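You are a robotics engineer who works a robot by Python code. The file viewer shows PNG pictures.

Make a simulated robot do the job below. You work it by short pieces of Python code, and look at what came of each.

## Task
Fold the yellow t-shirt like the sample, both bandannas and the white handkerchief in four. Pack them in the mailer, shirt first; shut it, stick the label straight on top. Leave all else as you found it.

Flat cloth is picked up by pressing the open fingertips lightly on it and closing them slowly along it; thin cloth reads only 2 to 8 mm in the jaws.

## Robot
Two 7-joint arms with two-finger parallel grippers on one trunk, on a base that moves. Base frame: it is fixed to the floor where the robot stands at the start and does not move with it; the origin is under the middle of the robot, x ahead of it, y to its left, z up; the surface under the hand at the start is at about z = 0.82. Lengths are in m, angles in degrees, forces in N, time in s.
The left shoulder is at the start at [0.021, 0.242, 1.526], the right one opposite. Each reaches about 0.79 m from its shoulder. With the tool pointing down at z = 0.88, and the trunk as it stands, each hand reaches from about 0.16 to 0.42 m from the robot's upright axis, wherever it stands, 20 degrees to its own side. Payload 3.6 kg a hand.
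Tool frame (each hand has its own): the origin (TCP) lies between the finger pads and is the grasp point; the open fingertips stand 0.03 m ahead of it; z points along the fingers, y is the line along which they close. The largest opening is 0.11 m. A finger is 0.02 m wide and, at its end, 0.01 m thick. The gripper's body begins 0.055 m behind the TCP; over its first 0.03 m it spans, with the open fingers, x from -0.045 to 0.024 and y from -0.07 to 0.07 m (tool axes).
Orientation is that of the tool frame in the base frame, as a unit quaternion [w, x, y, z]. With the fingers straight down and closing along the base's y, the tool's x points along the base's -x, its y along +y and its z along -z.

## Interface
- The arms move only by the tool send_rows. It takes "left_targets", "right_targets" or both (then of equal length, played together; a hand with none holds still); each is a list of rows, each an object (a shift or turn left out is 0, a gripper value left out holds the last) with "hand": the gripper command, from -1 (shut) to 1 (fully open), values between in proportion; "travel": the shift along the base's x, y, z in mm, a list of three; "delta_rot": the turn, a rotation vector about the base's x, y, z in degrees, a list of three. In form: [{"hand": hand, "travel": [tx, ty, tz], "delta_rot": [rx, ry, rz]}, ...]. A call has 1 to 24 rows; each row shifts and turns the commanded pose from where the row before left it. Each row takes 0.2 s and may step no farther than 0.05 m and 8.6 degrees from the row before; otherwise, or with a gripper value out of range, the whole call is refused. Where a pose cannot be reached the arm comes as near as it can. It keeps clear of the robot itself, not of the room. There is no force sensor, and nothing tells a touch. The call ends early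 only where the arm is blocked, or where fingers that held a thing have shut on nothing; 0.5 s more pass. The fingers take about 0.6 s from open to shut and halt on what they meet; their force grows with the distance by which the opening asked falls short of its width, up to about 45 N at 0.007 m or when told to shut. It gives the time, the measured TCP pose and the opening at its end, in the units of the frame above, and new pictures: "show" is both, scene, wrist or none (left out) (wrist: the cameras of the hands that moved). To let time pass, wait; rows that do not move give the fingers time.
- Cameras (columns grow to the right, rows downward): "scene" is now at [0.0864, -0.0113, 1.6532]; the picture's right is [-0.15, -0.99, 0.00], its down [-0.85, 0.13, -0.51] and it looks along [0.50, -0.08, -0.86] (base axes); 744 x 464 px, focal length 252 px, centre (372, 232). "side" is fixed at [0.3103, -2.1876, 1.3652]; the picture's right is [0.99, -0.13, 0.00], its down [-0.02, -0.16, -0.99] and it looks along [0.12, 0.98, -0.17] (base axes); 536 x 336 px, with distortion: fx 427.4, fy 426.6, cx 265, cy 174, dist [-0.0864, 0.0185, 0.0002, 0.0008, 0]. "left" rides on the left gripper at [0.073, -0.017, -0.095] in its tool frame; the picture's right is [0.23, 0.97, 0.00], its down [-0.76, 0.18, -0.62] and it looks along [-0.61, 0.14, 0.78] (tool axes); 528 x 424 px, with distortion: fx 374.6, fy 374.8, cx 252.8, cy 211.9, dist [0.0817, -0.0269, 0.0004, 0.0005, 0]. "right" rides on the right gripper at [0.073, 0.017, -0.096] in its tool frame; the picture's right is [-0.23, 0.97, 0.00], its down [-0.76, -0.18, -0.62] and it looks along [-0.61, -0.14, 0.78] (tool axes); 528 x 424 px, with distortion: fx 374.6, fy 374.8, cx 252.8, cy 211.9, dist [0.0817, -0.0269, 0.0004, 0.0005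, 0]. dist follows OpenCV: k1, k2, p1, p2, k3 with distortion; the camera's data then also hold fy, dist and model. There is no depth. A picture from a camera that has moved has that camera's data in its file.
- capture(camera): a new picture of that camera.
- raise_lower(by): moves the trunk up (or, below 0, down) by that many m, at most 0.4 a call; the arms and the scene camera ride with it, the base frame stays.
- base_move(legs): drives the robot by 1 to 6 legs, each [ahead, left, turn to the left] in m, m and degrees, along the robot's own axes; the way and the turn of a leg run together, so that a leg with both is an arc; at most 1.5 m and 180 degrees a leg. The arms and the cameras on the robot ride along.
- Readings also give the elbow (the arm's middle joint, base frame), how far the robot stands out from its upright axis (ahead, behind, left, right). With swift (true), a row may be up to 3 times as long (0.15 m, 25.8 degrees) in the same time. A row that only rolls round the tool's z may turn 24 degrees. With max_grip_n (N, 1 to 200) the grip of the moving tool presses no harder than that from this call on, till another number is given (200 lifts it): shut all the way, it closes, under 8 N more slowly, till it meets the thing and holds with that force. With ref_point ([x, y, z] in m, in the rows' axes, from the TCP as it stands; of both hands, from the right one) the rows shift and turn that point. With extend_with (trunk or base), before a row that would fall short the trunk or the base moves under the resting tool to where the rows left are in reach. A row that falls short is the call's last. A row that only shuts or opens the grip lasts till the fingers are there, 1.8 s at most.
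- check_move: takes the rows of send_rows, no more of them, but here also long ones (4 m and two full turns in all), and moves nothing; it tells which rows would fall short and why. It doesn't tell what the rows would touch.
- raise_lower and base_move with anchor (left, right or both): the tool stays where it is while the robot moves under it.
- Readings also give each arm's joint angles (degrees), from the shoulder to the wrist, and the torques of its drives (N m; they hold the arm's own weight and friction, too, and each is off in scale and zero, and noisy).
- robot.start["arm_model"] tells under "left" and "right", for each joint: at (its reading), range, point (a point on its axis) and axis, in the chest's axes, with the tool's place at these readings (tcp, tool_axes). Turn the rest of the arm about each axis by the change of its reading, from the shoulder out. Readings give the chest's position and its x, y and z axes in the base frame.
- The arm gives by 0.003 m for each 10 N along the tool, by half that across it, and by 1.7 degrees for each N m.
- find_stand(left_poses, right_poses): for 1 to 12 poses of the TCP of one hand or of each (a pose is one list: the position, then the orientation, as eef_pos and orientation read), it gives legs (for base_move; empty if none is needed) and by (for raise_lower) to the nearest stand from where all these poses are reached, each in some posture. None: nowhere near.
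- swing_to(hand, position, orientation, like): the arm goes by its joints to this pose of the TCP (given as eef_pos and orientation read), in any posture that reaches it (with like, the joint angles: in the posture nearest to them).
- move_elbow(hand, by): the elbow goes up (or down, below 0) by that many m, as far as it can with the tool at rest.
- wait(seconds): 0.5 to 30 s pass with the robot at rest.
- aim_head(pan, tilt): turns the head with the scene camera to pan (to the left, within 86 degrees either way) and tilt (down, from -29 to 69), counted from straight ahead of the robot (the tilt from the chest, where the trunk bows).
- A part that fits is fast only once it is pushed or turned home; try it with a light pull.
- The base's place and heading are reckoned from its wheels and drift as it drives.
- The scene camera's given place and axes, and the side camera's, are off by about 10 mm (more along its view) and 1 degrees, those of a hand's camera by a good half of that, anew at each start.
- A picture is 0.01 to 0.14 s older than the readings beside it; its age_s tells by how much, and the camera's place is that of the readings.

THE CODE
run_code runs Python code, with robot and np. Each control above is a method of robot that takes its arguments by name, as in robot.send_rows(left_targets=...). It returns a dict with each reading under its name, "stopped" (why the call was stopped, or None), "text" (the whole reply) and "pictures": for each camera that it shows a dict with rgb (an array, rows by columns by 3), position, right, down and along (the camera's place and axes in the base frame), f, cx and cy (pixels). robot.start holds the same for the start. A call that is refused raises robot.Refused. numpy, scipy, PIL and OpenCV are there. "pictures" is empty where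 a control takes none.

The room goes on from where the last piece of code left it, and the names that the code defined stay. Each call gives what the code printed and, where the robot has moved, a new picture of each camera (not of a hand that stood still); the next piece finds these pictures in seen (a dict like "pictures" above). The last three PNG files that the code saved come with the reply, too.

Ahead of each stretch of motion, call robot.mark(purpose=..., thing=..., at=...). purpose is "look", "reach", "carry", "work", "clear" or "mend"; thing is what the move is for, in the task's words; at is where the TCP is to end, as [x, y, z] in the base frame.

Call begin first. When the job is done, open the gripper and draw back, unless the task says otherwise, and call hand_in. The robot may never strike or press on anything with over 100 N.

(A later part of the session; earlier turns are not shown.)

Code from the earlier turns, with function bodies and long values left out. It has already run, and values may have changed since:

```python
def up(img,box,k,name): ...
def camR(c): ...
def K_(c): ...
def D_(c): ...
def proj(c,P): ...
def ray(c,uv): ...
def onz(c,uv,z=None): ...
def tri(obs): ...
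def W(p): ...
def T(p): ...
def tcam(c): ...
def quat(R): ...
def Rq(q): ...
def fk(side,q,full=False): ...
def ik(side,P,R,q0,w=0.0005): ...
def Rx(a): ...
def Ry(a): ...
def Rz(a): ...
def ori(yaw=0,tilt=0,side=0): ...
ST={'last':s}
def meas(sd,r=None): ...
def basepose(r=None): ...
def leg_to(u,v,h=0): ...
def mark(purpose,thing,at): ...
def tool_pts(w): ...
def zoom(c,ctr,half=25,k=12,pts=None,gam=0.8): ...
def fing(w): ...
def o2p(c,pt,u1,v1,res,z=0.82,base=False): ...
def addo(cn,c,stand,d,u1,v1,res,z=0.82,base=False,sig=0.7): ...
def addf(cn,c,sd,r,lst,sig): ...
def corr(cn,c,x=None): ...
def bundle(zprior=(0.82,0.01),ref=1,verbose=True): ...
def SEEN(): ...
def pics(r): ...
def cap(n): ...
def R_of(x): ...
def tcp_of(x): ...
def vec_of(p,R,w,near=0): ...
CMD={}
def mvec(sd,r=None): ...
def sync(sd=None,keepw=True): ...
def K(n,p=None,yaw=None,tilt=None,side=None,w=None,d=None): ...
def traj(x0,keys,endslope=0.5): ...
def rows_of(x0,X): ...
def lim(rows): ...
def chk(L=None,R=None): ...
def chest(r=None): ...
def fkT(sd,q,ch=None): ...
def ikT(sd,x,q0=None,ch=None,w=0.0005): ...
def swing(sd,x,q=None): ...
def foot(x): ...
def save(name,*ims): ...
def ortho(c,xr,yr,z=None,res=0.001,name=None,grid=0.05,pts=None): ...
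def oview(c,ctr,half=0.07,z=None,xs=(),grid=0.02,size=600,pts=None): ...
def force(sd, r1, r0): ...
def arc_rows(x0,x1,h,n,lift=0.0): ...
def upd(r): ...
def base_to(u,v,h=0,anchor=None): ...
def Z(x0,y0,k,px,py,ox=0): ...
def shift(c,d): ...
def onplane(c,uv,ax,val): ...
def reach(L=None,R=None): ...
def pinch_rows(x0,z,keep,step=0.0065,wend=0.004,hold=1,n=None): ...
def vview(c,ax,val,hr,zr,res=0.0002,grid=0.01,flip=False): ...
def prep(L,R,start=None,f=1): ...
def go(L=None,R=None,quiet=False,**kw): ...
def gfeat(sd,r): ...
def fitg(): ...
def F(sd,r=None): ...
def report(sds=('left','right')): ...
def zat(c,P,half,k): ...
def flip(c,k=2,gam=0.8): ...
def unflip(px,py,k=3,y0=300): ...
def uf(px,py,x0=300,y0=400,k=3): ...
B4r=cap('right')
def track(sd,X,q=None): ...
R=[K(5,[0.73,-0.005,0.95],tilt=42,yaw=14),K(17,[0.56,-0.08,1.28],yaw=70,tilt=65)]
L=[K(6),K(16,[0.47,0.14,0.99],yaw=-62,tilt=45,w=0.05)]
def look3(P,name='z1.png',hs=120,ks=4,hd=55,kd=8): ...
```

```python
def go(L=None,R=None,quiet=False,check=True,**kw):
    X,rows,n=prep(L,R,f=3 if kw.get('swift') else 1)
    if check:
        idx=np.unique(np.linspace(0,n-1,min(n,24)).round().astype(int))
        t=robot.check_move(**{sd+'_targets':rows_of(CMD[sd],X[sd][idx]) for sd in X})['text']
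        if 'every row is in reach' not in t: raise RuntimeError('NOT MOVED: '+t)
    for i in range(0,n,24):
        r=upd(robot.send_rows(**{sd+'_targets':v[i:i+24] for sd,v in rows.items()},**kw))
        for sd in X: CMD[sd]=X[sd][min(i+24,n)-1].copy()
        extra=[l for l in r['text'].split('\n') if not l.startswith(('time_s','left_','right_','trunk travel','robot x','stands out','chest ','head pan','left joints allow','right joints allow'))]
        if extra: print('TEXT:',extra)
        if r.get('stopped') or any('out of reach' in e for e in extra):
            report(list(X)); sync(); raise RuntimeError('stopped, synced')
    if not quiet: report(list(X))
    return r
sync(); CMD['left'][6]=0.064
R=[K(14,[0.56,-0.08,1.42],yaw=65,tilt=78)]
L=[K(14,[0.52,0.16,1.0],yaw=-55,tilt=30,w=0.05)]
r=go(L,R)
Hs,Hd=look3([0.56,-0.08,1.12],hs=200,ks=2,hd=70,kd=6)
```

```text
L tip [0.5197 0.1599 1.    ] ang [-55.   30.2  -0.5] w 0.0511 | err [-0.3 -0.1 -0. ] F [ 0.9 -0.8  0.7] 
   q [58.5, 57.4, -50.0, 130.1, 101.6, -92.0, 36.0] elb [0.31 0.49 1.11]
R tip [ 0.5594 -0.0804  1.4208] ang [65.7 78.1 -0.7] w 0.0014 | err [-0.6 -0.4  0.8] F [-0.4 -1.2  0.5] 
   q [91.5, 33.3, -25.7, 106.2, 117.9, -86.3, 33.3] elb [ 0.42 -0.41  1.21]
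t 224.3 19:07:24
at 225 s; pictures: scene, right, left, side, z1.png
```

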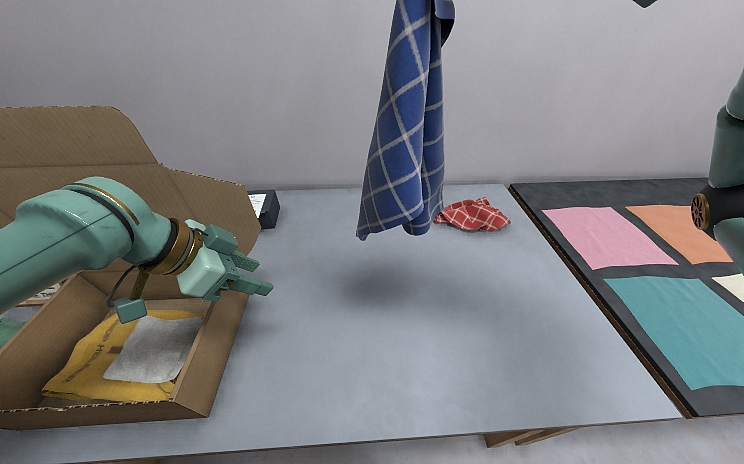

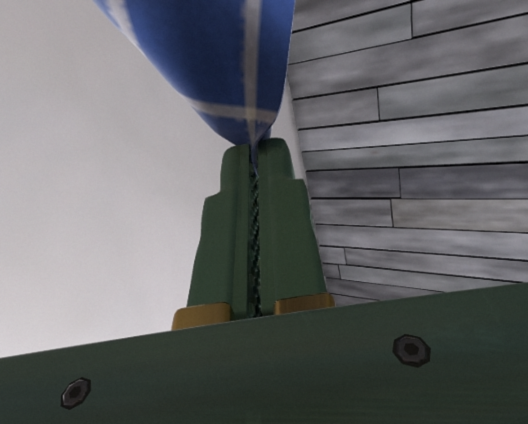

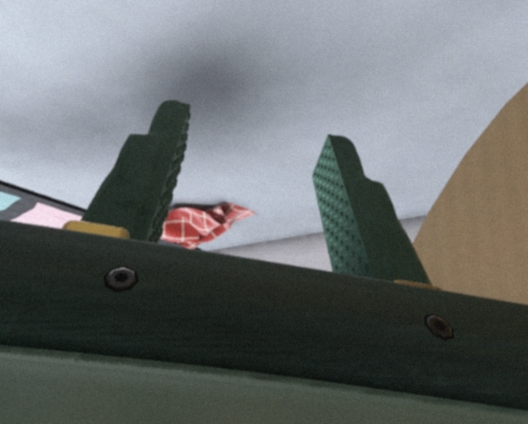

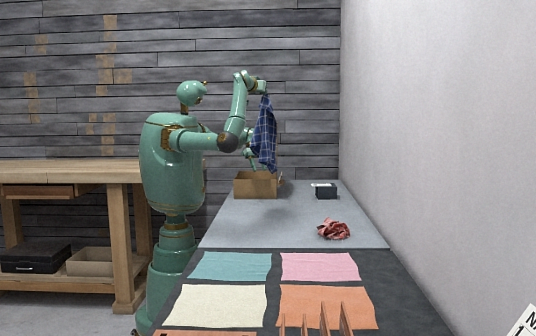

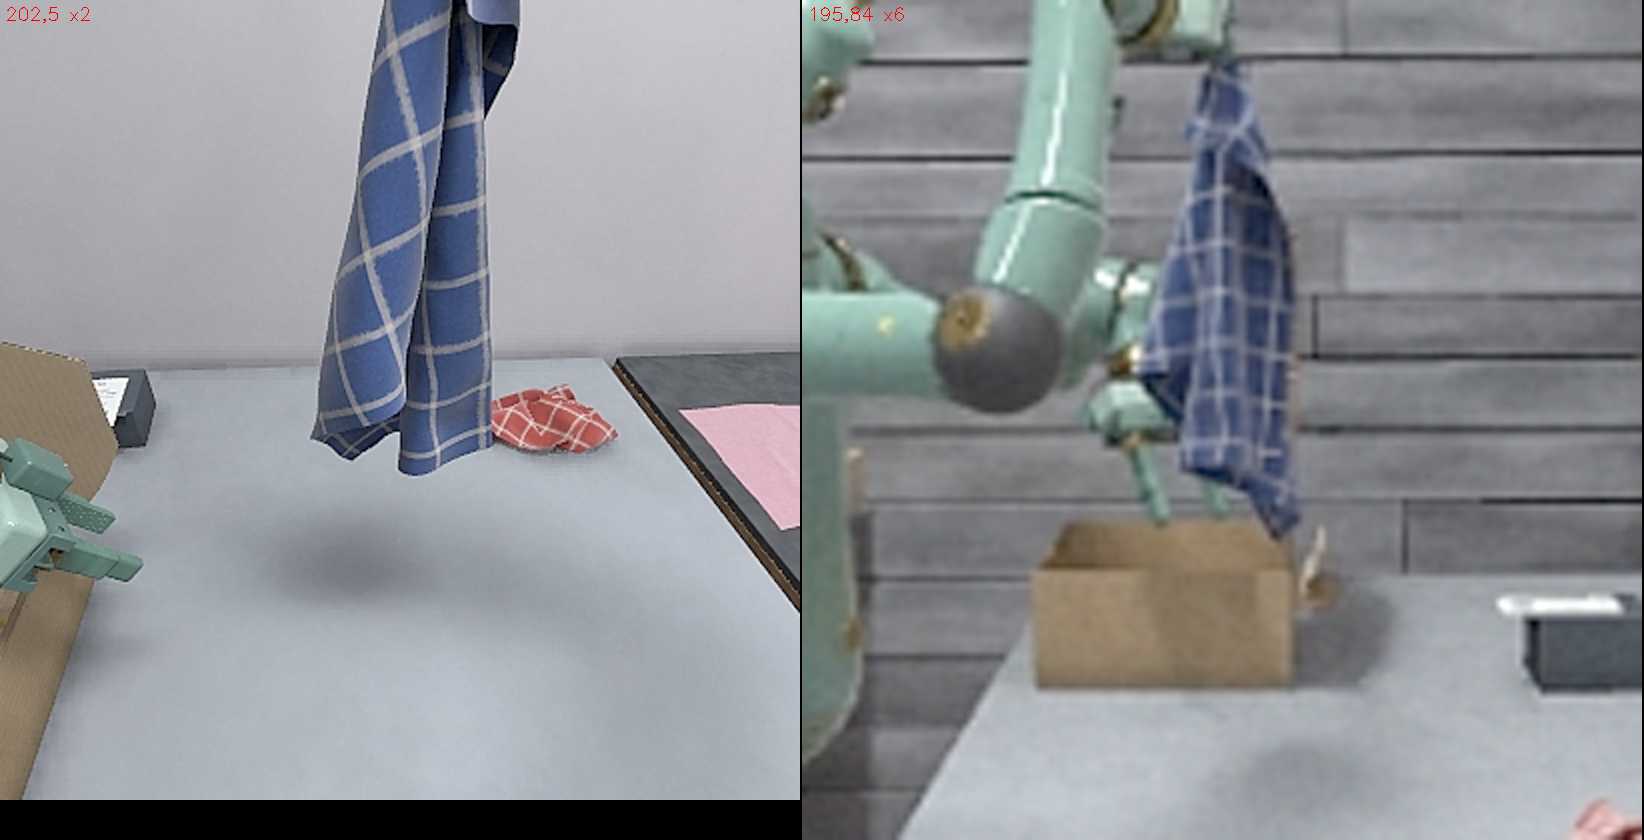

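```python
import inspect
report()
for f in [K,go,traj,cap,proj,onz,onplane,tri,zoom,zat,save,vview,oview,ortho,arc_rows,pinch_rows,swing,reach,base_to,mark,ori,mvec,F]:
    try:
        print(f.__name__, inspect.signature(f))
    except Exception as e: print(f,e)
Hs=cap('scene');Hd=cap('side');Hl=cap('left');Hr=cap('right')
print(type(Hs), Hs.keys() if hasattr(Hs,'keys') else dir(Hs))
```

```text
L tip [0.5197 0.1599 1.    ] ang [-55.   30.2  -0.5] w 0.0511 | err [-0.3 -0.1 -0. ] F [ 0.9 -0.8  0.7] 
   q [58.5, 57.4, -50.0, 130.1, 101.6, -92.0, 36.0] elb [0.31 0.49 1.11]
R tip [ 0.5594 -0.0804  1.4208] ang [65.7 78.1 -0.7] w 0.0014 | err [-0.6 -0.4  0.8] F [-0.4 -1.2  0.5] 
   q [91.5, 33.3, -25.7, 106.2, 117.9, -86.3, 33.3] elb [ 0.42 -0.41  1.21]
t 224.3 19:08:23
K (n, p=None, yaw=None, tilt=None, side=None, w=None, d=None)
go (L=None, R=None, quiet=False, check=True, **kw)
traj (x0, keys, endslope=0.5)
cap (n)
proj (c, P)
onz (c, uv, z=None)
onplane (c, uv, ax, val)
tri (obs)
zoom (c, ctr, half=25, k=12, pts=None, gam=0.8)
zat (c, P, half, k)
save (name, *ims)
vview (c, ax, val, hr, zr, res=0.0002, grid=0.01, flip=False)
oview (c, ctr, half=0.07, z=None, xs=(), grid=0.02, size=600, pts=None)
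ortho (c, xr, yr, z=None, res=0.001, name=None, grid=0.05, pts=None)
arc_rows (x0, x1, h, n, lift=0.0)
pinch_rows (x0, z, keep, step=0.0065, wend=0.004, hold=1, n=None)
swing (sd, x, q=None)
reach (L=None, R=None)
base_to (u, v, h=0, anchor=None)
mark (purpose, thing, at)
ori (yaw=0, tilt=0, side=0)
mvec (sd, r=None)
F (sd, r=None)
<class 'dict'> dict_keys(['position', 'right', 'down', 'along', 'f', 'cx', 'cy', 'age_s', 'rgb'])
at 229 s; pictures: none, as the robot has not moved
```

```python
from PIL import Image
def up(c,box,k):
    im=Image.fromarray(c['rgb']).crop(box); return np.array(im.resize((im.width*k,im.height*k),Image.BICUBIC))
Image.fromarray(up(Hs,(0,0,744,464),2)).save('a.png')
Image.fromarray(up(Hd,(200,60,400,300),5)).save('b.png')
Image.fromarray(np.hstack([Hl['rgb'],Hr['rgb']])).save('c.png')
```

```text
at 229 s; pictures: a.png, b.png, c.png
```

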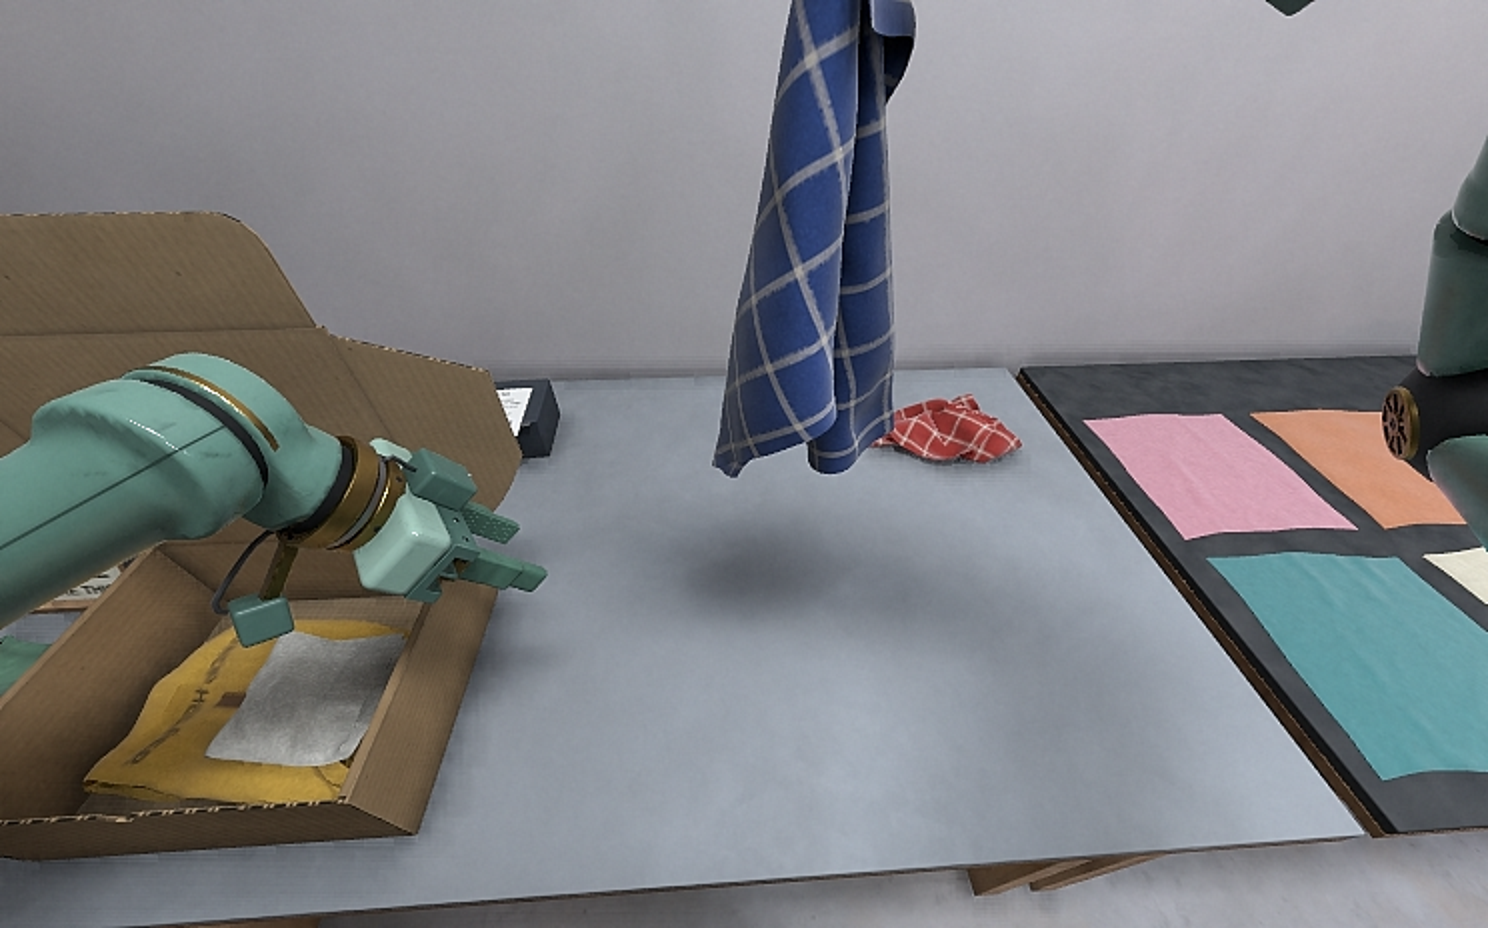

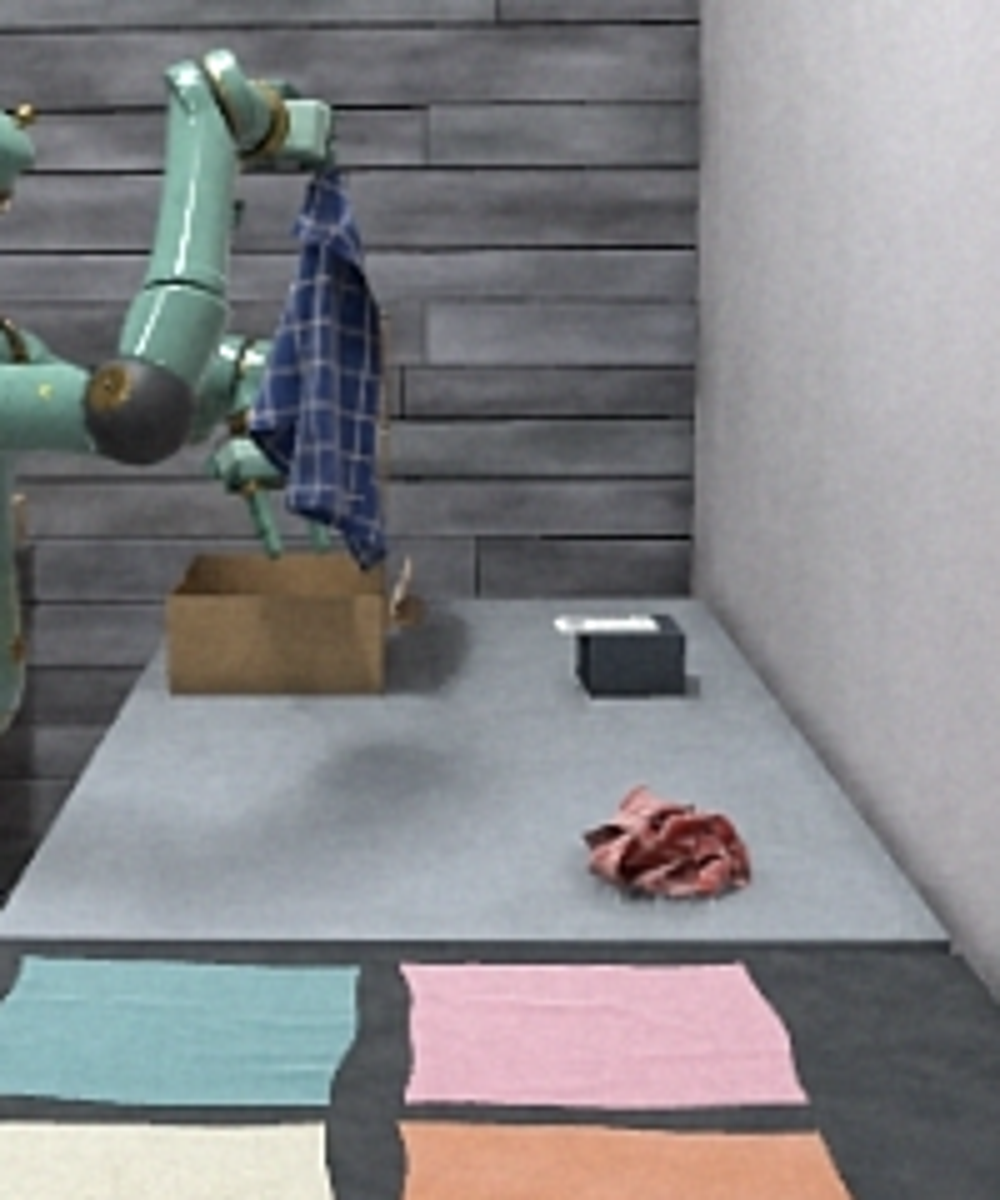

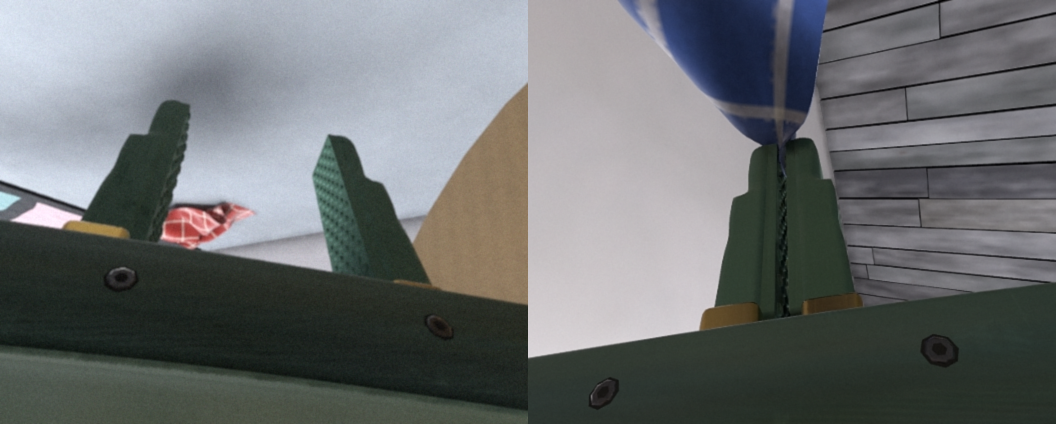

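```python
save('a.png',zoom(Hs,(400,190),half=60,k=8,gam=0.6),zoom(Hd,(265,150),half=30,k=16,gam=0.6))
save('b.png',zoom(Hs,(420,60),half=60,k=8,gam=0.6),zoom(Hd,(265,110),half=30,k=16,gam=0.6))
print(Hs['position'],Hd['position'])
```

```text
[ 0.2549 -0.0142  1.3617] [ 0.6474 -2.1225  1.3675]
at 229 s; pictures: a.png, b.png
```

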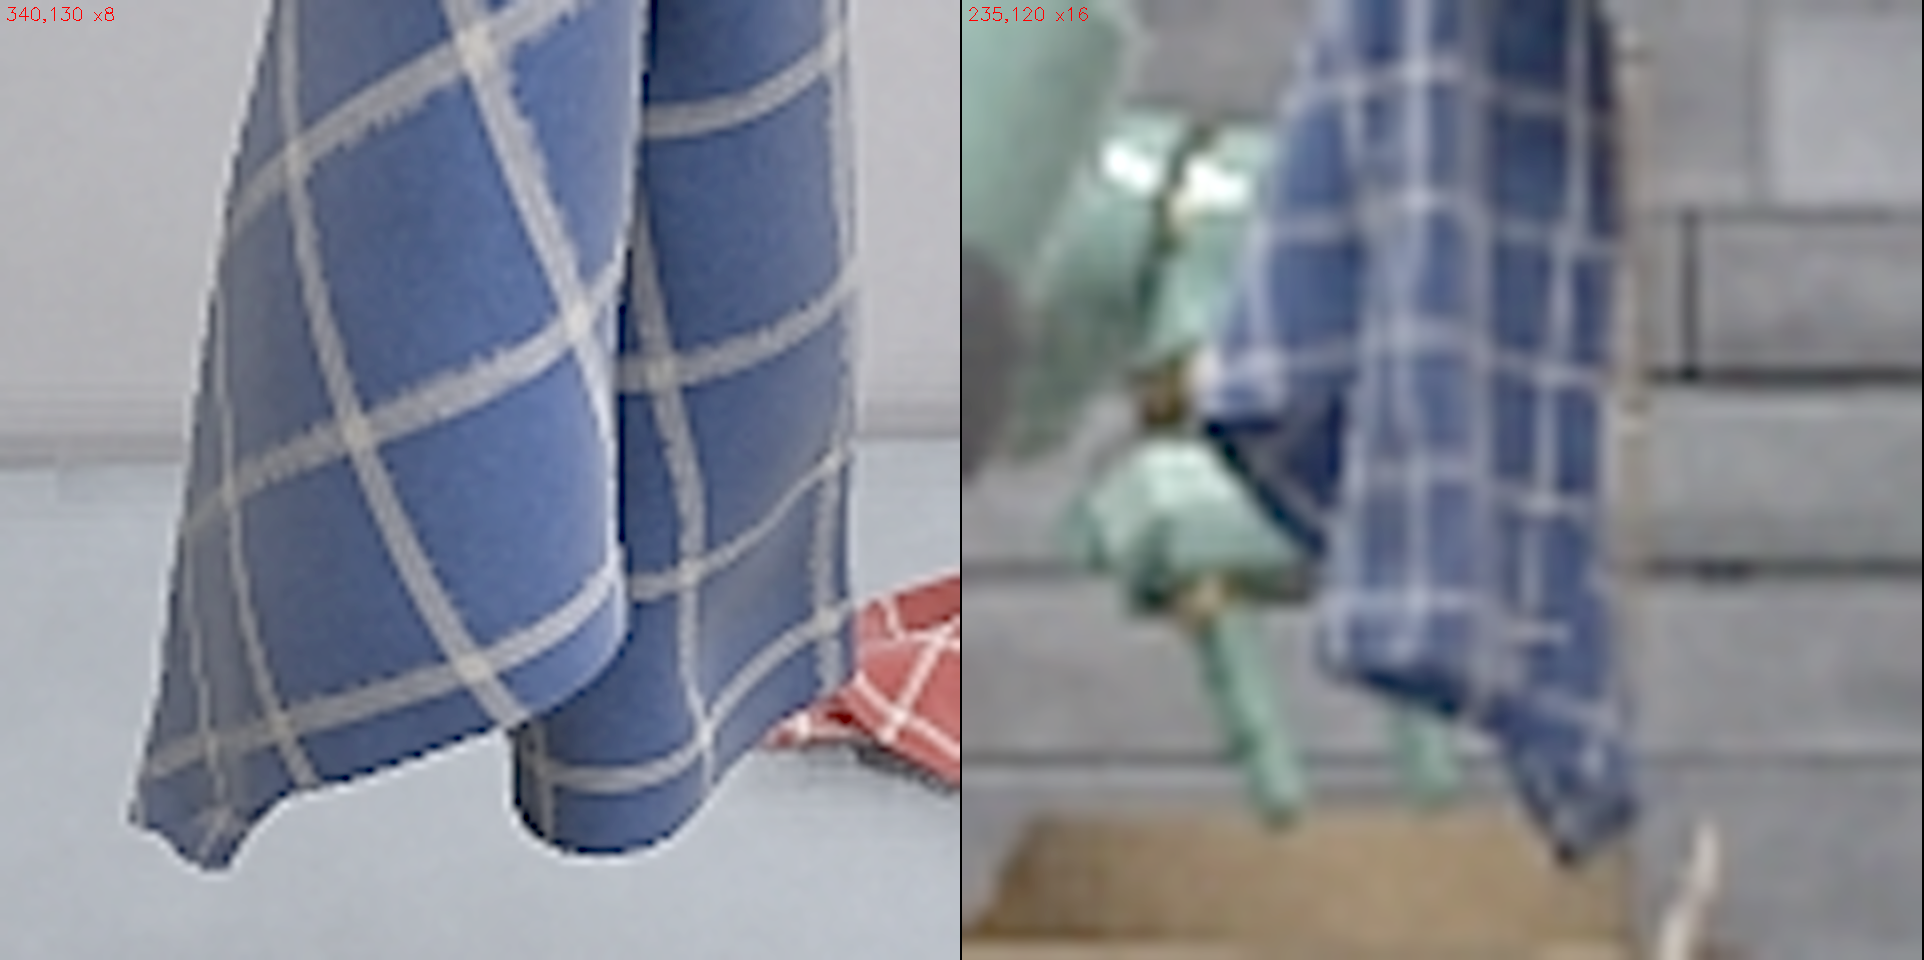

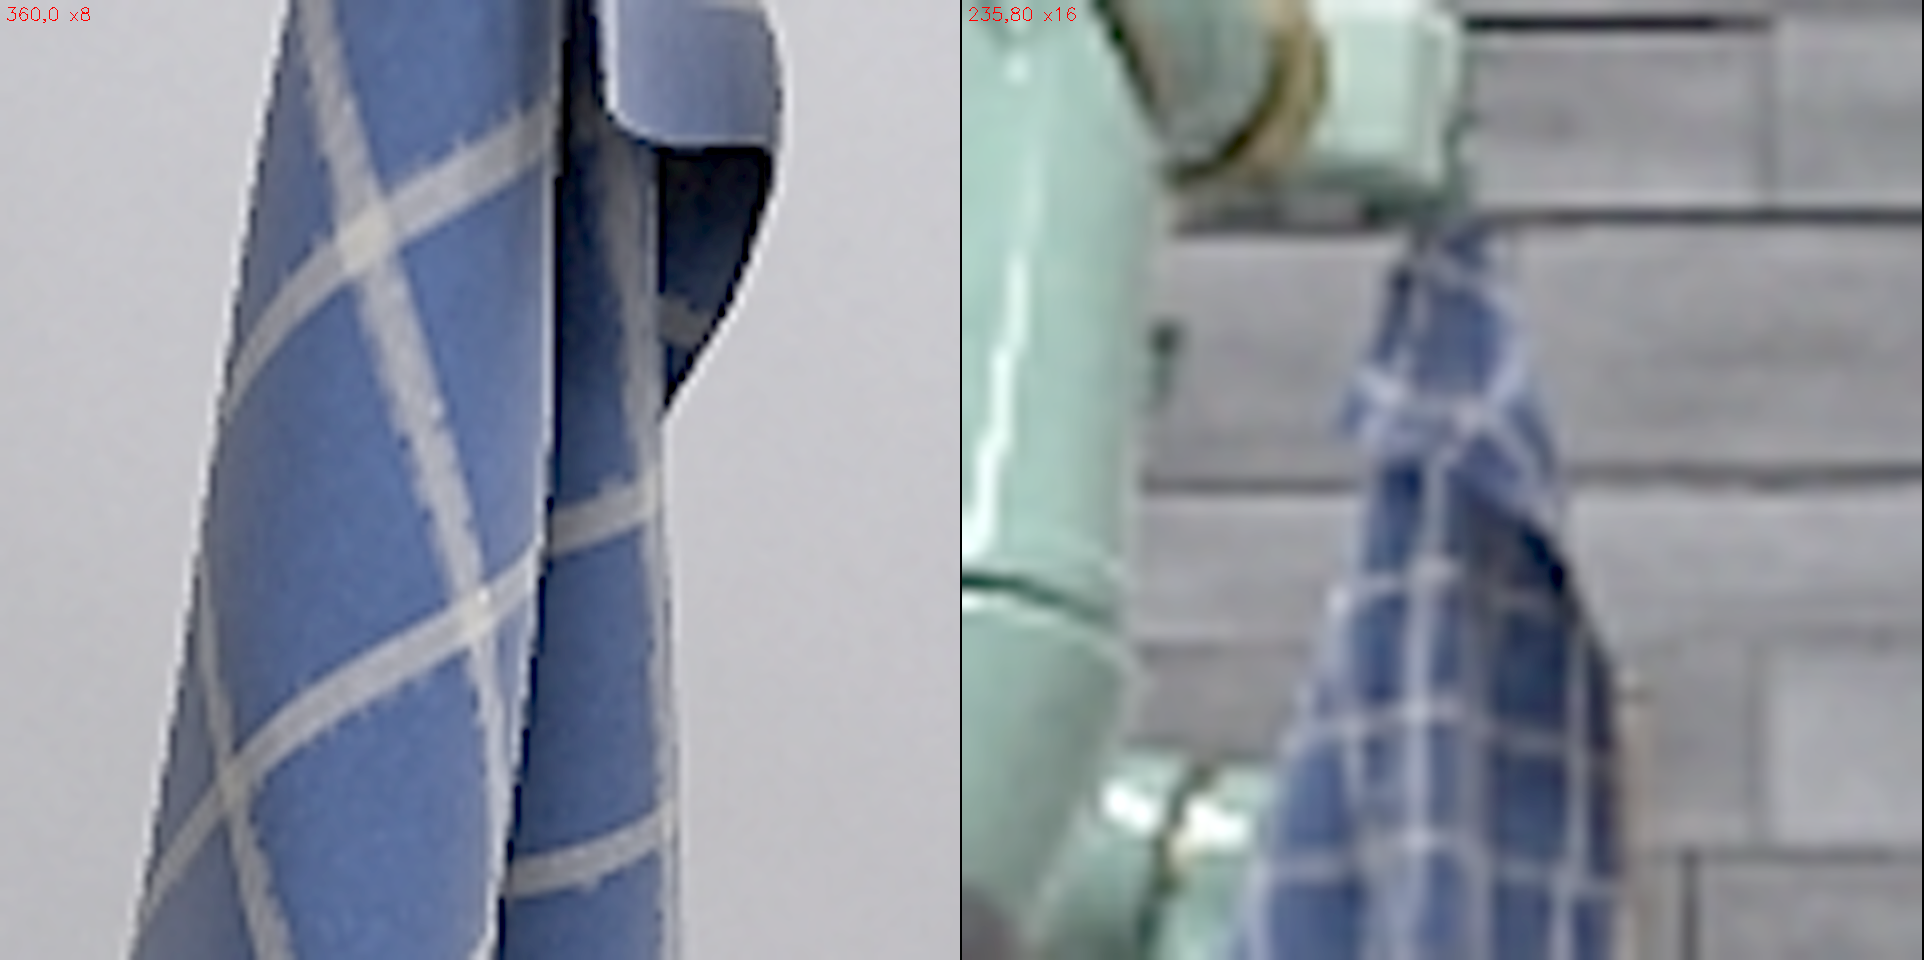

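```python
h=lambda x,y:Z(340,130,8,x,y); s=lambda x,y:Z(235,120,16,x,y,962)
for nm,a,b in [('tip',(215,870),(1570,862)),('C',(130,815),(1635,805)),('B',(300,790),(1505,740)),('lobe',(600,670),(1205,420)),('rl',(600,855),(1325,665)),('c4',(850,680),(1480,720))]:
    print(nm,tri([(Hs,h(*a)),(Hd,s(*b))]))
print({k:[j['range'] for j in robot.start['arm_model'][k]['joints']] if 'joints' in robot.start['arm_model'][k] else robot.start['arm_model'][k] for k in ['left','right']})
```

```text
tip (array([ 0.5943, -0.025 ,  1.0139]), [array([0. , 0.3]), array([ 0.1, -0.1])])
C (array([ 0.6107, -0.0043,  1.0247]), [array([-0.4, -2.3]), array([-0.6,  0.6])])
B (array([ 0.5756, -0.0435,  1.0559]), [array([0.1, 0.8]), array([ 0.2, -0.2])])
lobe (array([ 0.4885, -0.0816,  1.1602]), [array([0.3, 2. ]), array([ 0.4, -0.4])])
rl (array([ 0.5234, -0.0968,  1.0864]), [array([0.1, 0.5]), array([ 0.1, -0.1])])
c4 (array([ 0.574 , -0.1609,  1.0811]), [array([0.3, 2.1]), array([ 0.6, -0.6])])
{'left': {'at': [-4.58, 75.32, -21.81, 105.67, 91.38, -82.97, 45.95], 'range': [[-66.0, 170.0], [-23.0, 147.0], [-147.0, 147.0], [2.0, 144.0], [-164.0, 164.0], [-164.0, 164.0], [-172.0, 172.0]], 'point': [[0.0196, 0.1735, 0.0003], [0.0196, 0.2415, 0.0003], [0.0177, 0.3321, -0.0234], [0.0394, 0.5406, -0.0911], [0.126, 0.5346, -0.1337], [0.2962, 0.4657, -0.2018], [0.2958, 0.4658, -0.2568]], 'axis': [[0.0, -1.0, -0.0001], [0.9968, 0.0, -0.0796], [0.0202, -0.9674, 0.2525], [-0.4419, -0.2352, -0.8657], [-0.869, 0.3519, 0.3479], [-0.6183, -0.6034, 0.5036], [0.0065, -0.001, 1.0]], 'slides': [False, False, False, False, False, False, False], 'tcp': [0.295, 0.4659, -0.3918], 'tool_axes': [[-1.0, -0.0015, 0.0065], [-0.0015, 1.0, 0.001], [-0.0065, 0.001, -1.0]]}, 'right': {'at': [42.72, 38.6, -76.8, 89.07, 77.8, -85.92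, 76.78], 'range': [[-66.0, 170.0], [-23.0, 147.0], [-147.0, 147.0], [2.0, 144.0], [-164.0, 164.0], [-164.0, 164.0], [-172.0, 172.0]], 'point': [[0.0196, -0.1738, 0.0002], [0.0196, -0.2419, 0.0002], [0.0692, -0.3003, -0.0535], [0.202, -0.4143, -0.1874], [0.2714, -0.3637, -0.2316], [0.3866, -0.2167, -0.2904], [0.3871, -0.2168, -0.3454]], 'axis': [[0.0, -1.0, -0.0001], [-0.7344, 0.0001, -0.6787], [0.5304, -0.6238, -0.574], [0.6183, -0.1785, 0.7654], [0.5885, 0.7507, -0.3003], [0.8483, -0.1956, -0.492], [0.009, -0.0027, -1.0]], 'slides': [False, False, False, False, False, False, False], 'tcp': [0.3884, -0.2172, -0.4804], 'tool_axes': [[-1.0, -0.0045, -0.009], [-0.0045, 1.0, -0.0028], [0.009, -0.0027, -1.0]]}}
at 229 s; pictures: none, as the robot has not moved
```

```python
np.set_printoptions(linewidth=200,suppress=True,precision=3)
def tk(sd,keys,x0=None,q=None,every=3):
    X=traj(CMD[sd] if x0 is None else x0,keys); o=track(sd,X,q)
    for i in list(range(every-1,len(X),every))+([len(X)-1] if len(X)%every else []):
        pts=fkT(sd,o[i,:7])[2]
        print(sd[0],np.round(X[i,:3],3),np.round(X[i,3:6]),'q',np.round(o[i,:7]),'err',np.round(o[i,7:],3),'elb',np.round(pts[3],2),'wr',np.round(pts[5],2))
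    return X,o
print('opt1')
tk('right',[K(6,p=(0.48,-0.06,1.47),yaw=100,tilt=80)])
tk('left',[K(9,p=(0.49,0.03,1.06),yaw=-92,tilt=112),K(12,p=(0.48,0.05,1.40),yaw=-90,tilt=30)])
print('opt2')
tk('right',[K(9,p=(0.56,-0.08,1.47),yaw=0,tilt=80)])
tk('left',[K(9,p=(0.61,-0.06,1.06),yaw=-25,tilt=112),K(12,p=(0.48,0.05,1.40),yaw=-90,tilt=30)]);
```

```text
opt1
r [ 0.52  -0.07   1.445] [82. 79.  0.] q [ 94.  28. -22.  98. 136. -92.  23.] err [0. 0.] elb [ 0.43 -0.39  1.22] wr [ 0.49 -0.28  1.49]
r [ 0.48 -0.06  1.47] [100.  80.   0.] q [  97.   22.  -22.   88.  153. -100.   18.] err [0. 0.] elb [ 0.44 -0.36  1.24] wr [ 0.52 -0.27  1.51]
l [0.511 0.117 1.013] [-67.  57.  -0.] q [ 35.  60. -35. 131.  97. -56.  -3.] err [0. 0.] elb [0.25 0.5  1.07] wr [0.44 0.29 1.13]
l [0.498 0.059 1.033] [-84.  94.  -0.] q [ 17.  35. -21. 113. 137. -62. -56.] err [0. 0.] elb [0.22 0.41 0.96] wr [0.47 0.28 1.02]
l [0.49 0.03 1.06] [-92. 112.  -0.] q [ 18.  22. -22. 103. 154. -74. -64.] err [0. 0.] elb [0.23 0.35 0.93] wr [0.5  0.23 0.98]
l [0.486 0.033 1.123] [-92. 101.  -0.] q [ 27.  32. -23. 116. 143. -63. -48.] err [0. 0.] elb [0.27 0.39 0.97] wr [0.49 0.25 1.08]
l [0.484 0.039 1.224] [-91.  76.  -0.] q [ 64.  45. -35. 122. 135. -67.  -8.] err [0. 0.] elb [0.36 0.45 1.11] wr [0.49 0.25 1.28]
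l [0.481 0.045 1.329] [-90.  49.  -0.] q [ 108.   38.  -52.  102.  154. -100.   20.] err [0. 0.] elb [0.41 0.41 1.28] wr [0.48 0.21 1.47]
l [0.48 0.05 1.4 ] [-90.  30.  -0.] q [ 123.   25.  -51.   85.  163. -128.   38.] err [3.403 8.277] elb [0.41 0.35 1.36] wr [0.46 0.17 1.58]
opt2
r [ 0.56  -0.08   1.435] [46. 79.  0.] q [100.  35. -33. 115. 100. -90.  59.] err [0. 0.] elb [ 0.41 -0.41  1.25] wr [ 0.41 -0.24  1.48]
r [ 0.56  -0.08   1.455] [19. 79.  0.] q [ 119.   31.  -51.  117.   93. -113.   97.] err [0. 0.] elb [ 0.4  -0.39  1.33] wr [ 0.36 -0.15  1.5 ]
r [ 0.56 -0.08  1.47] [ 0. 80.  0.] q [ 134.   24.  -67.  111.  102. -131.  122.] err [0. 0.] elb [ 0.38 -0.35  1.4 ] wr [ 0.34 -0.08  1.51]
l [0.55  0.087 1.013] [-45.  57.  -0.] q [ 38.  48. -42. 136.  61. -69.  42.] err [0. 0.] elb [0.29 0.46 1.03] wr [0.42 0.22 1.13]
l [ 0.59  -0.011  1.033] [-32.  94.  -0.] q [ 14.  13. -38. 121.  -8. -32.  36.] err [0. 0.] elb [0.21 0.29 0.91] wr [0.4  0.1  1.02]
l [ 0.61 -0.06  1.06] [-25. 112.  -0.] q [ 16.   1. -42. 103. -89. -21.  99.] err [0. 0.] elb [0.22 0.22 0.91] wr [0.43 0.03 0.98]
l [ 0.593 -0.045  1.123] [-34. 101.  -0.] q [ 35.  18. -54. 124. -17. -46.  67.] err [0. 0.] elb [0.31 0.31 0.95] wr [0.41 0.07 1.08]
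l [ 0.553 -0.012  1.224] [-53.  76.  -0.] q [ 76.  38. -53. 133.  67. -65.  58.] err [0. 0.] elb [0.4  0.41 1.14] wr [0.43 0.16 1.28]
l [0.509 0.025 1.329] [-75.  49.  -0.] q [108.  35. -52. 105. 139. -97.  35.] err [0. 0.] elb [0.41 0.4  1.28] wr [0.47 0.18 1.47]
l [0.48 0.05 1.4 ] [-90.  30.  -0.] q [ 123.   25.  -51.   85.  163. -128.   38.] err [3.403 8.277] elb [0.41 0.35 1.36] wr [0.46 0.17 1.58]
at 229 s; pictures: none, as the robot has not moved
```

```python
mark('reach','blue bandanna',(0.465,-0.05,1.17))
r=upd(robot.raise_lower(by=0.15)); sync(); report(); print(chest()[0], chest()[1][:,2])
R=[K(9,p=(0.46,-0.12,1.56),yaw=92,tilt=80)]
L=[K(9,p=(0.470,0.025,1.135),yaw=-98,tilt=112,side=0,w=0.055)]
tk('right',R); tk('left',L)
print(reach(L,R))
```

```text
L tip [0.52  0.16  1.149] ang [-55.2  30.5  -0.1] w 0.0511 | err [0. 0. 0.] F [ 2.2 -2.4 -1.4] 
   q [63.8, 57.5, -61.5, 123.4, 100.8, -84.3, 30.7] elb [0.29 0.49 1.29]
R tip [ 0.56  -0.08   1.569] ang [65.9 77.9 -0.9] w 0.0014 | err [0. 0. 0.] F [0.5 0.1 0.5] 
   q [92.2, 38.6, -38.2, 99.9, 120.8, -74.1, 22.1] elb [ 0.37 -0.43  1.39]
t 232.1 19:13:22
[ 0.101 -0.004  1.365] [ 0.036 -0.     0.999]
r [ 0.53  -0.092  1.566] [74. 79. -1.] q [ 89.  40. -34. 101. 131. -77.  16.] err [0. 0.] elb [ 0.37 -0.44  1.38] wr [ 0.47 -0.3   1.61]
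r [ 0.49  -0.108  1.563] [84. 79. -1.] q [ 85.  42. -29. 101. 146. -82.  10.] err [0. 0.] elb [ 0.36 -0.44  1.36] wr [ 0.46 -0.32  1.6 ]
r [ 0.46 -0.12  1.56] [92. 80. -1.] q [ 83.  43. -26. 101. 156. -87.   7.] err [0. 0.] elb [ 0.36 -0.45  1.35] wr [ 0.46 -0.34  1.6 ]
l [0.505 0.12  1.145] [-68.  55.  -0.] q [ 44.  62. -52. 124. 100. -51.  -7.] err [0. 0.] elb [0.25 0.5  1.25] wr [0.44 0.29 1.27]
l [0.485 0.065 1.139] [-85.  88.  -0.] q [ 19.  41. -32. 105. 142. -60. -64.] err [0. 0.] elb [0.22 0.43 1.14] wr [0.47 0.28 1.15]
l [0.47  0.025 1.135] [-98. 112.   0.] q [ 18.  18. -25.  82. 163. -93. -68.] err [0. 0.] elb [0.23 0.32 1.08] wr [0.5  0.23 1.05]
stretched 9 -> 14
every row is in reach
at 234 s; pictures: scene, right, left, side
```

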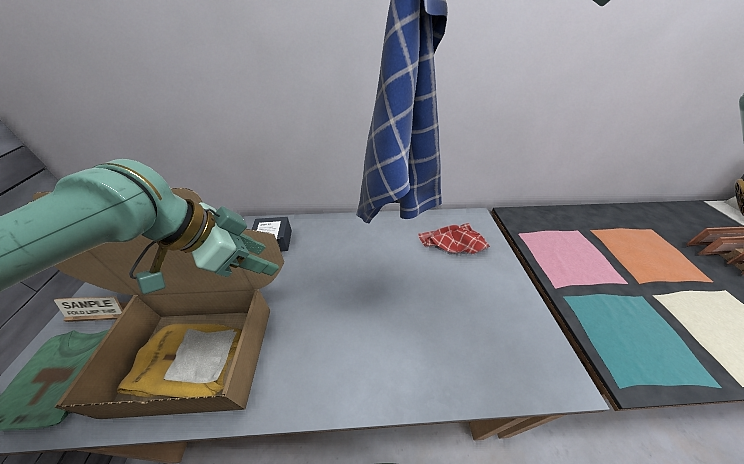

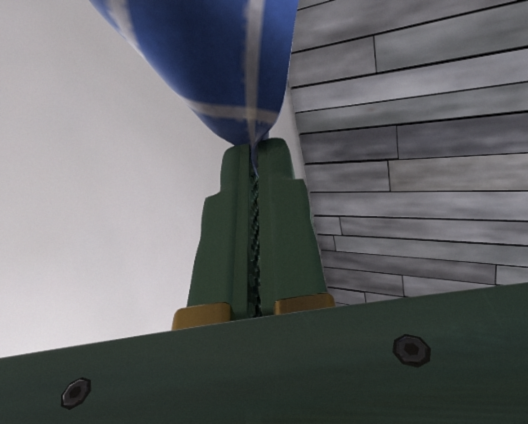

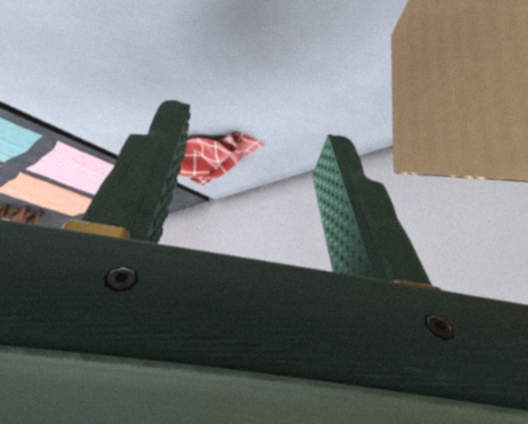

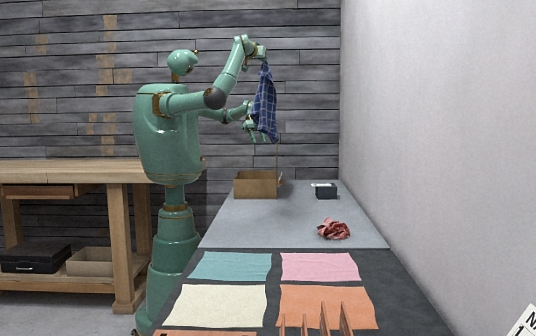

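```python
R=[K(11,p=(0.47,-0.115,1.56),yaw=96,tilt=80),K(3)]
L=[K(14,p=(0.472,0.005,1.128),yaw=-88,tilt=112,side=0,w=0.055)]
go(L,R)
import time; time.sleep(1.5)
Hs=cap('scene');Hd=cap('side');Hl=cap('left')
P=np.array([0.472,-0.05,1.16])
save('a.png',zat(Hs,P,50,8),zat(Hd,P,25,16))
```

```text
L tip [0.472 0.005 1.129] ang [  91.8   68.2 -179.7] w 0.0540 | err [-0.  -0.1  1.3] F [-0.3  0.8  0.8] 
   q [12.0, 17.9, -26.4, 89.1, 155.9, -76.5, -78.8] elb [0.2  0.32 1.07]
R tip [ 0.47  -0.116  1.562] ang [95.4 79.8 -0.2] w 0.0014 | err [-0.  -0.7  1.6] F [0.1 0.5 0.4] 
   q [84.5, 39.6, -27.9, 95.6, 159.6, -91.2, 4.5] elb [ 0.37 -0.43  1.36]
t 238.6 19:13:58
at 240 s; pictures: scene, right, left, side, a.png
```

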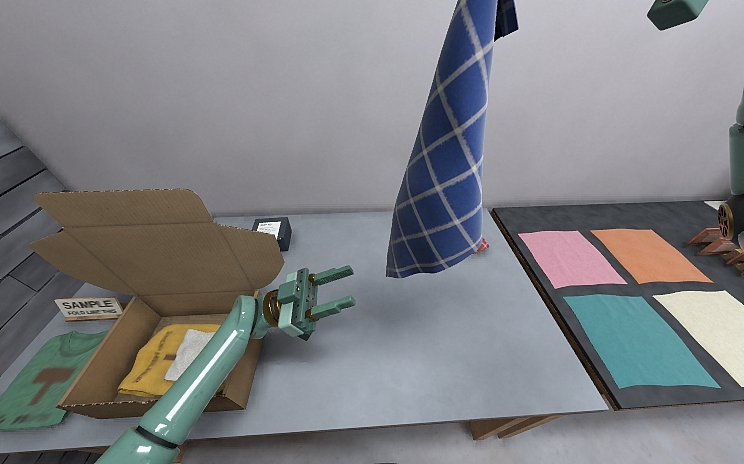

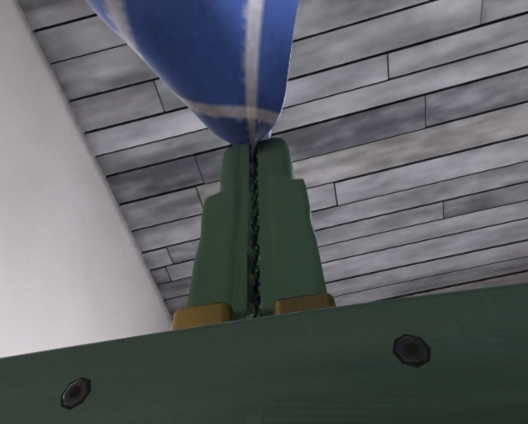

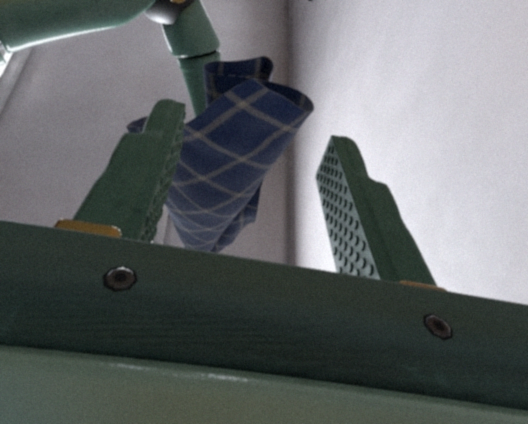

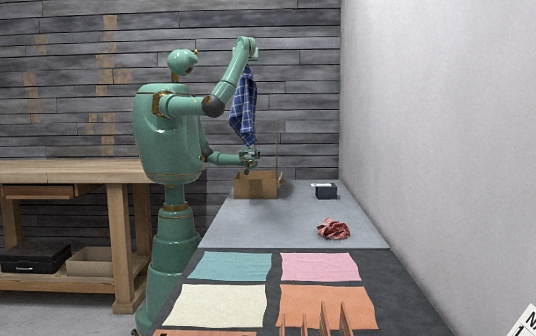

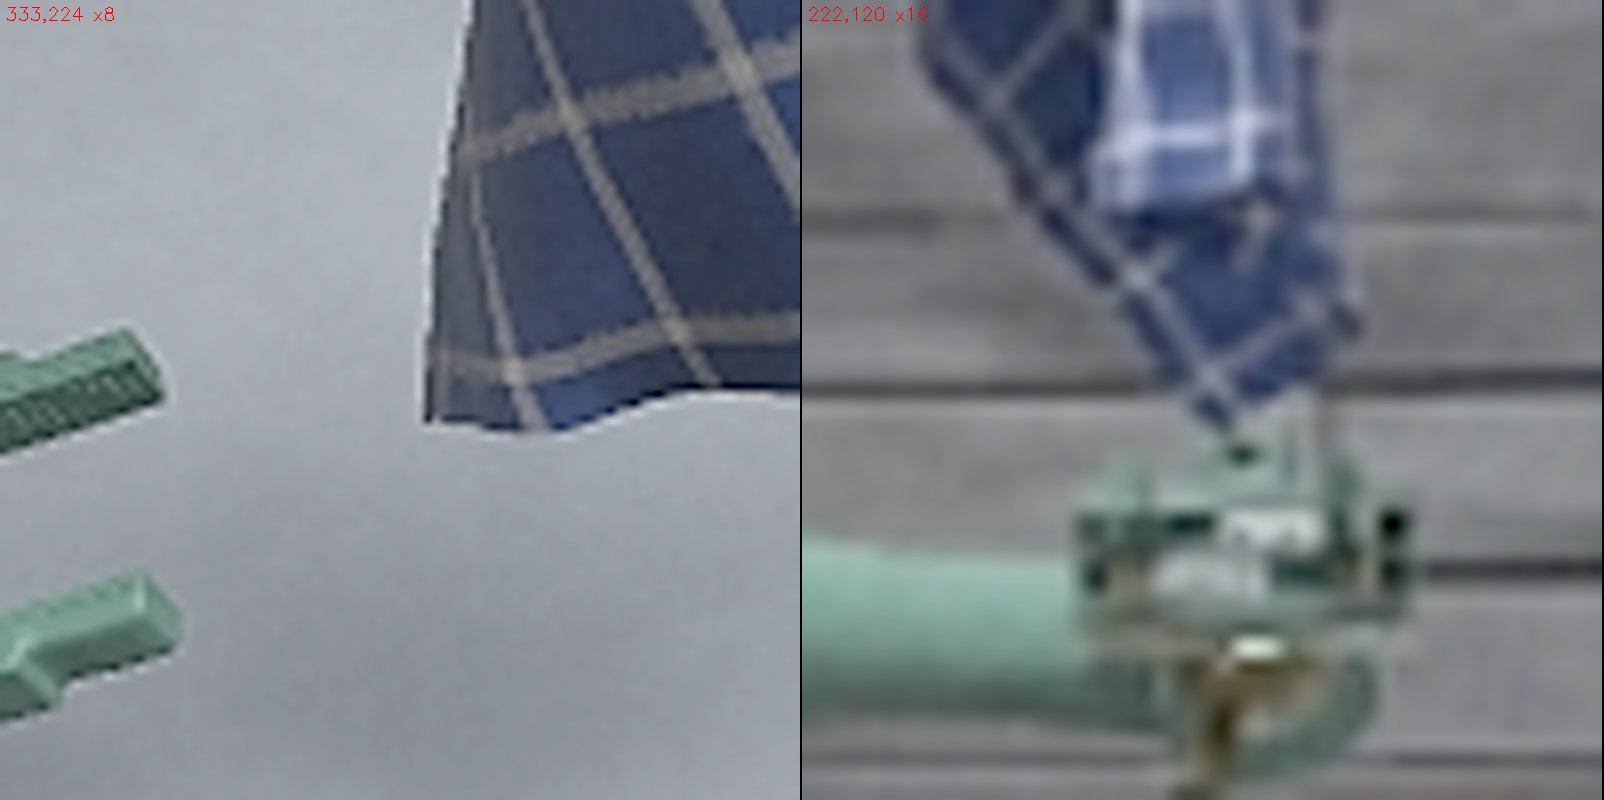

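```python
_mvec0=mvec
def mvec(sd,r=None):
    x=np.array(_mvec0(sd,r),float)
    if abs(x[5])>90:
        x[3]=(x[3]+360)%360-180; x[4]=180-x[4]; x[5]=(x[5]+360)%360-180
    return x
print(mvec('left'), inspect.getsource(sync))
save('a.png',zoom(Hl,(235,150),half=110,k=5,gam=0.6),zoom(Hs,(430,240),half=55,k=10,gam=0.6))
save('b.png',zoom(Hd,(245,115),half=35,k=16,gam=0.6))
```

```text
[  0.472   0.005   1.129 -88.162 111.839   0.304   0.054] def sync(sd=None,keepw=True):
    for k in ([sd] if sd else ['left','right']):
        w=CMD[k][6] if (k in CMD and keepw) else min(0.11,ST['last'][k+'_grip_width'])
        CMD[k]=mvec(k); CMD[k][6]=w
at 240 s; pictures: b.png
```

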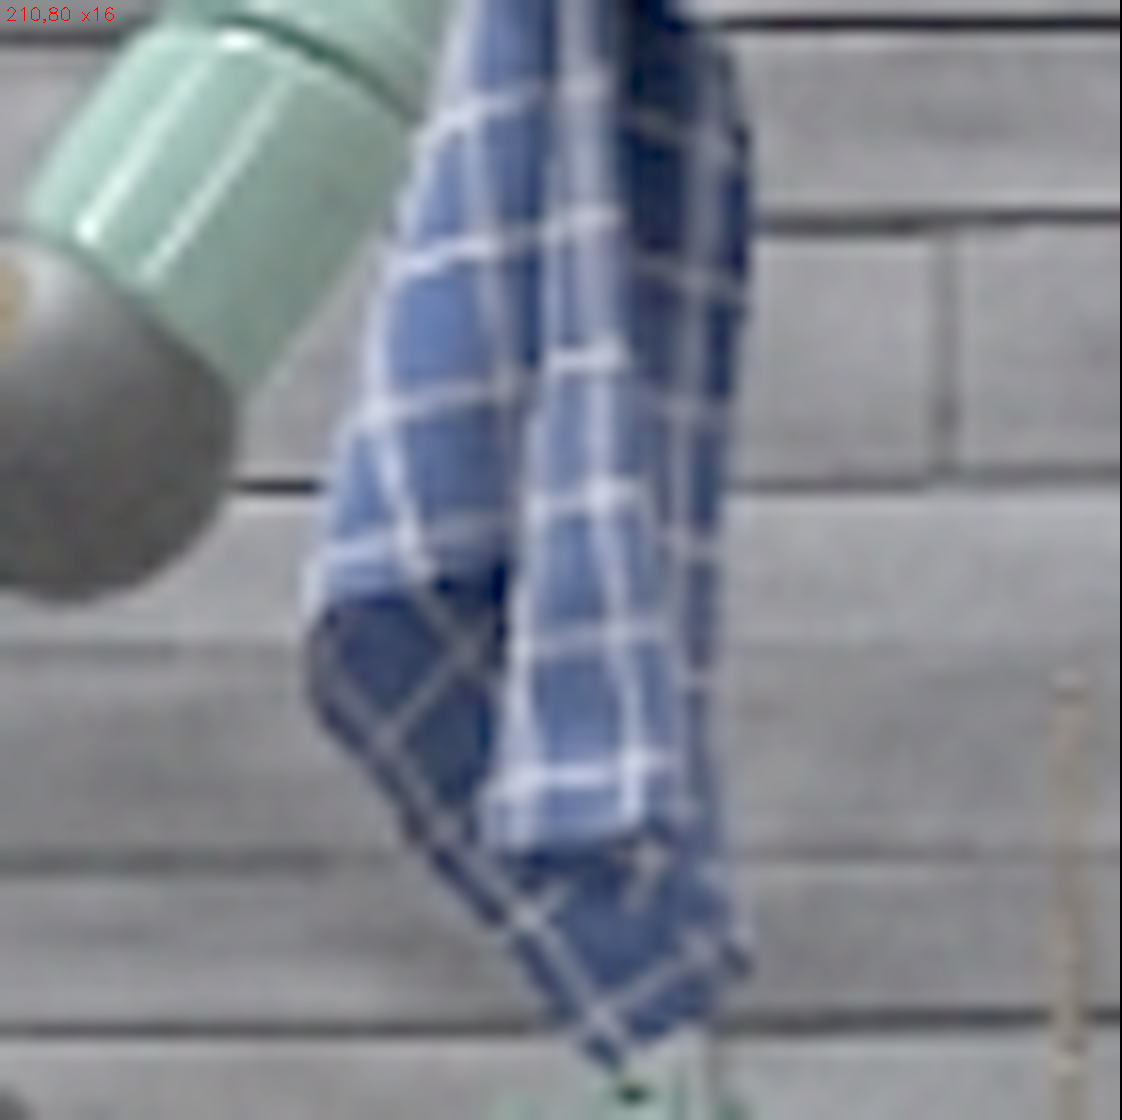

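```python
save('d.png',zoom(Hl,(235,150),half=110,k=5,gam=0.6))
save('e.png',zoom(Hs,(430,240),half=55,k=10,gam=0.6))
```

```text
at 240 s; pictures: d.png, e.png
```

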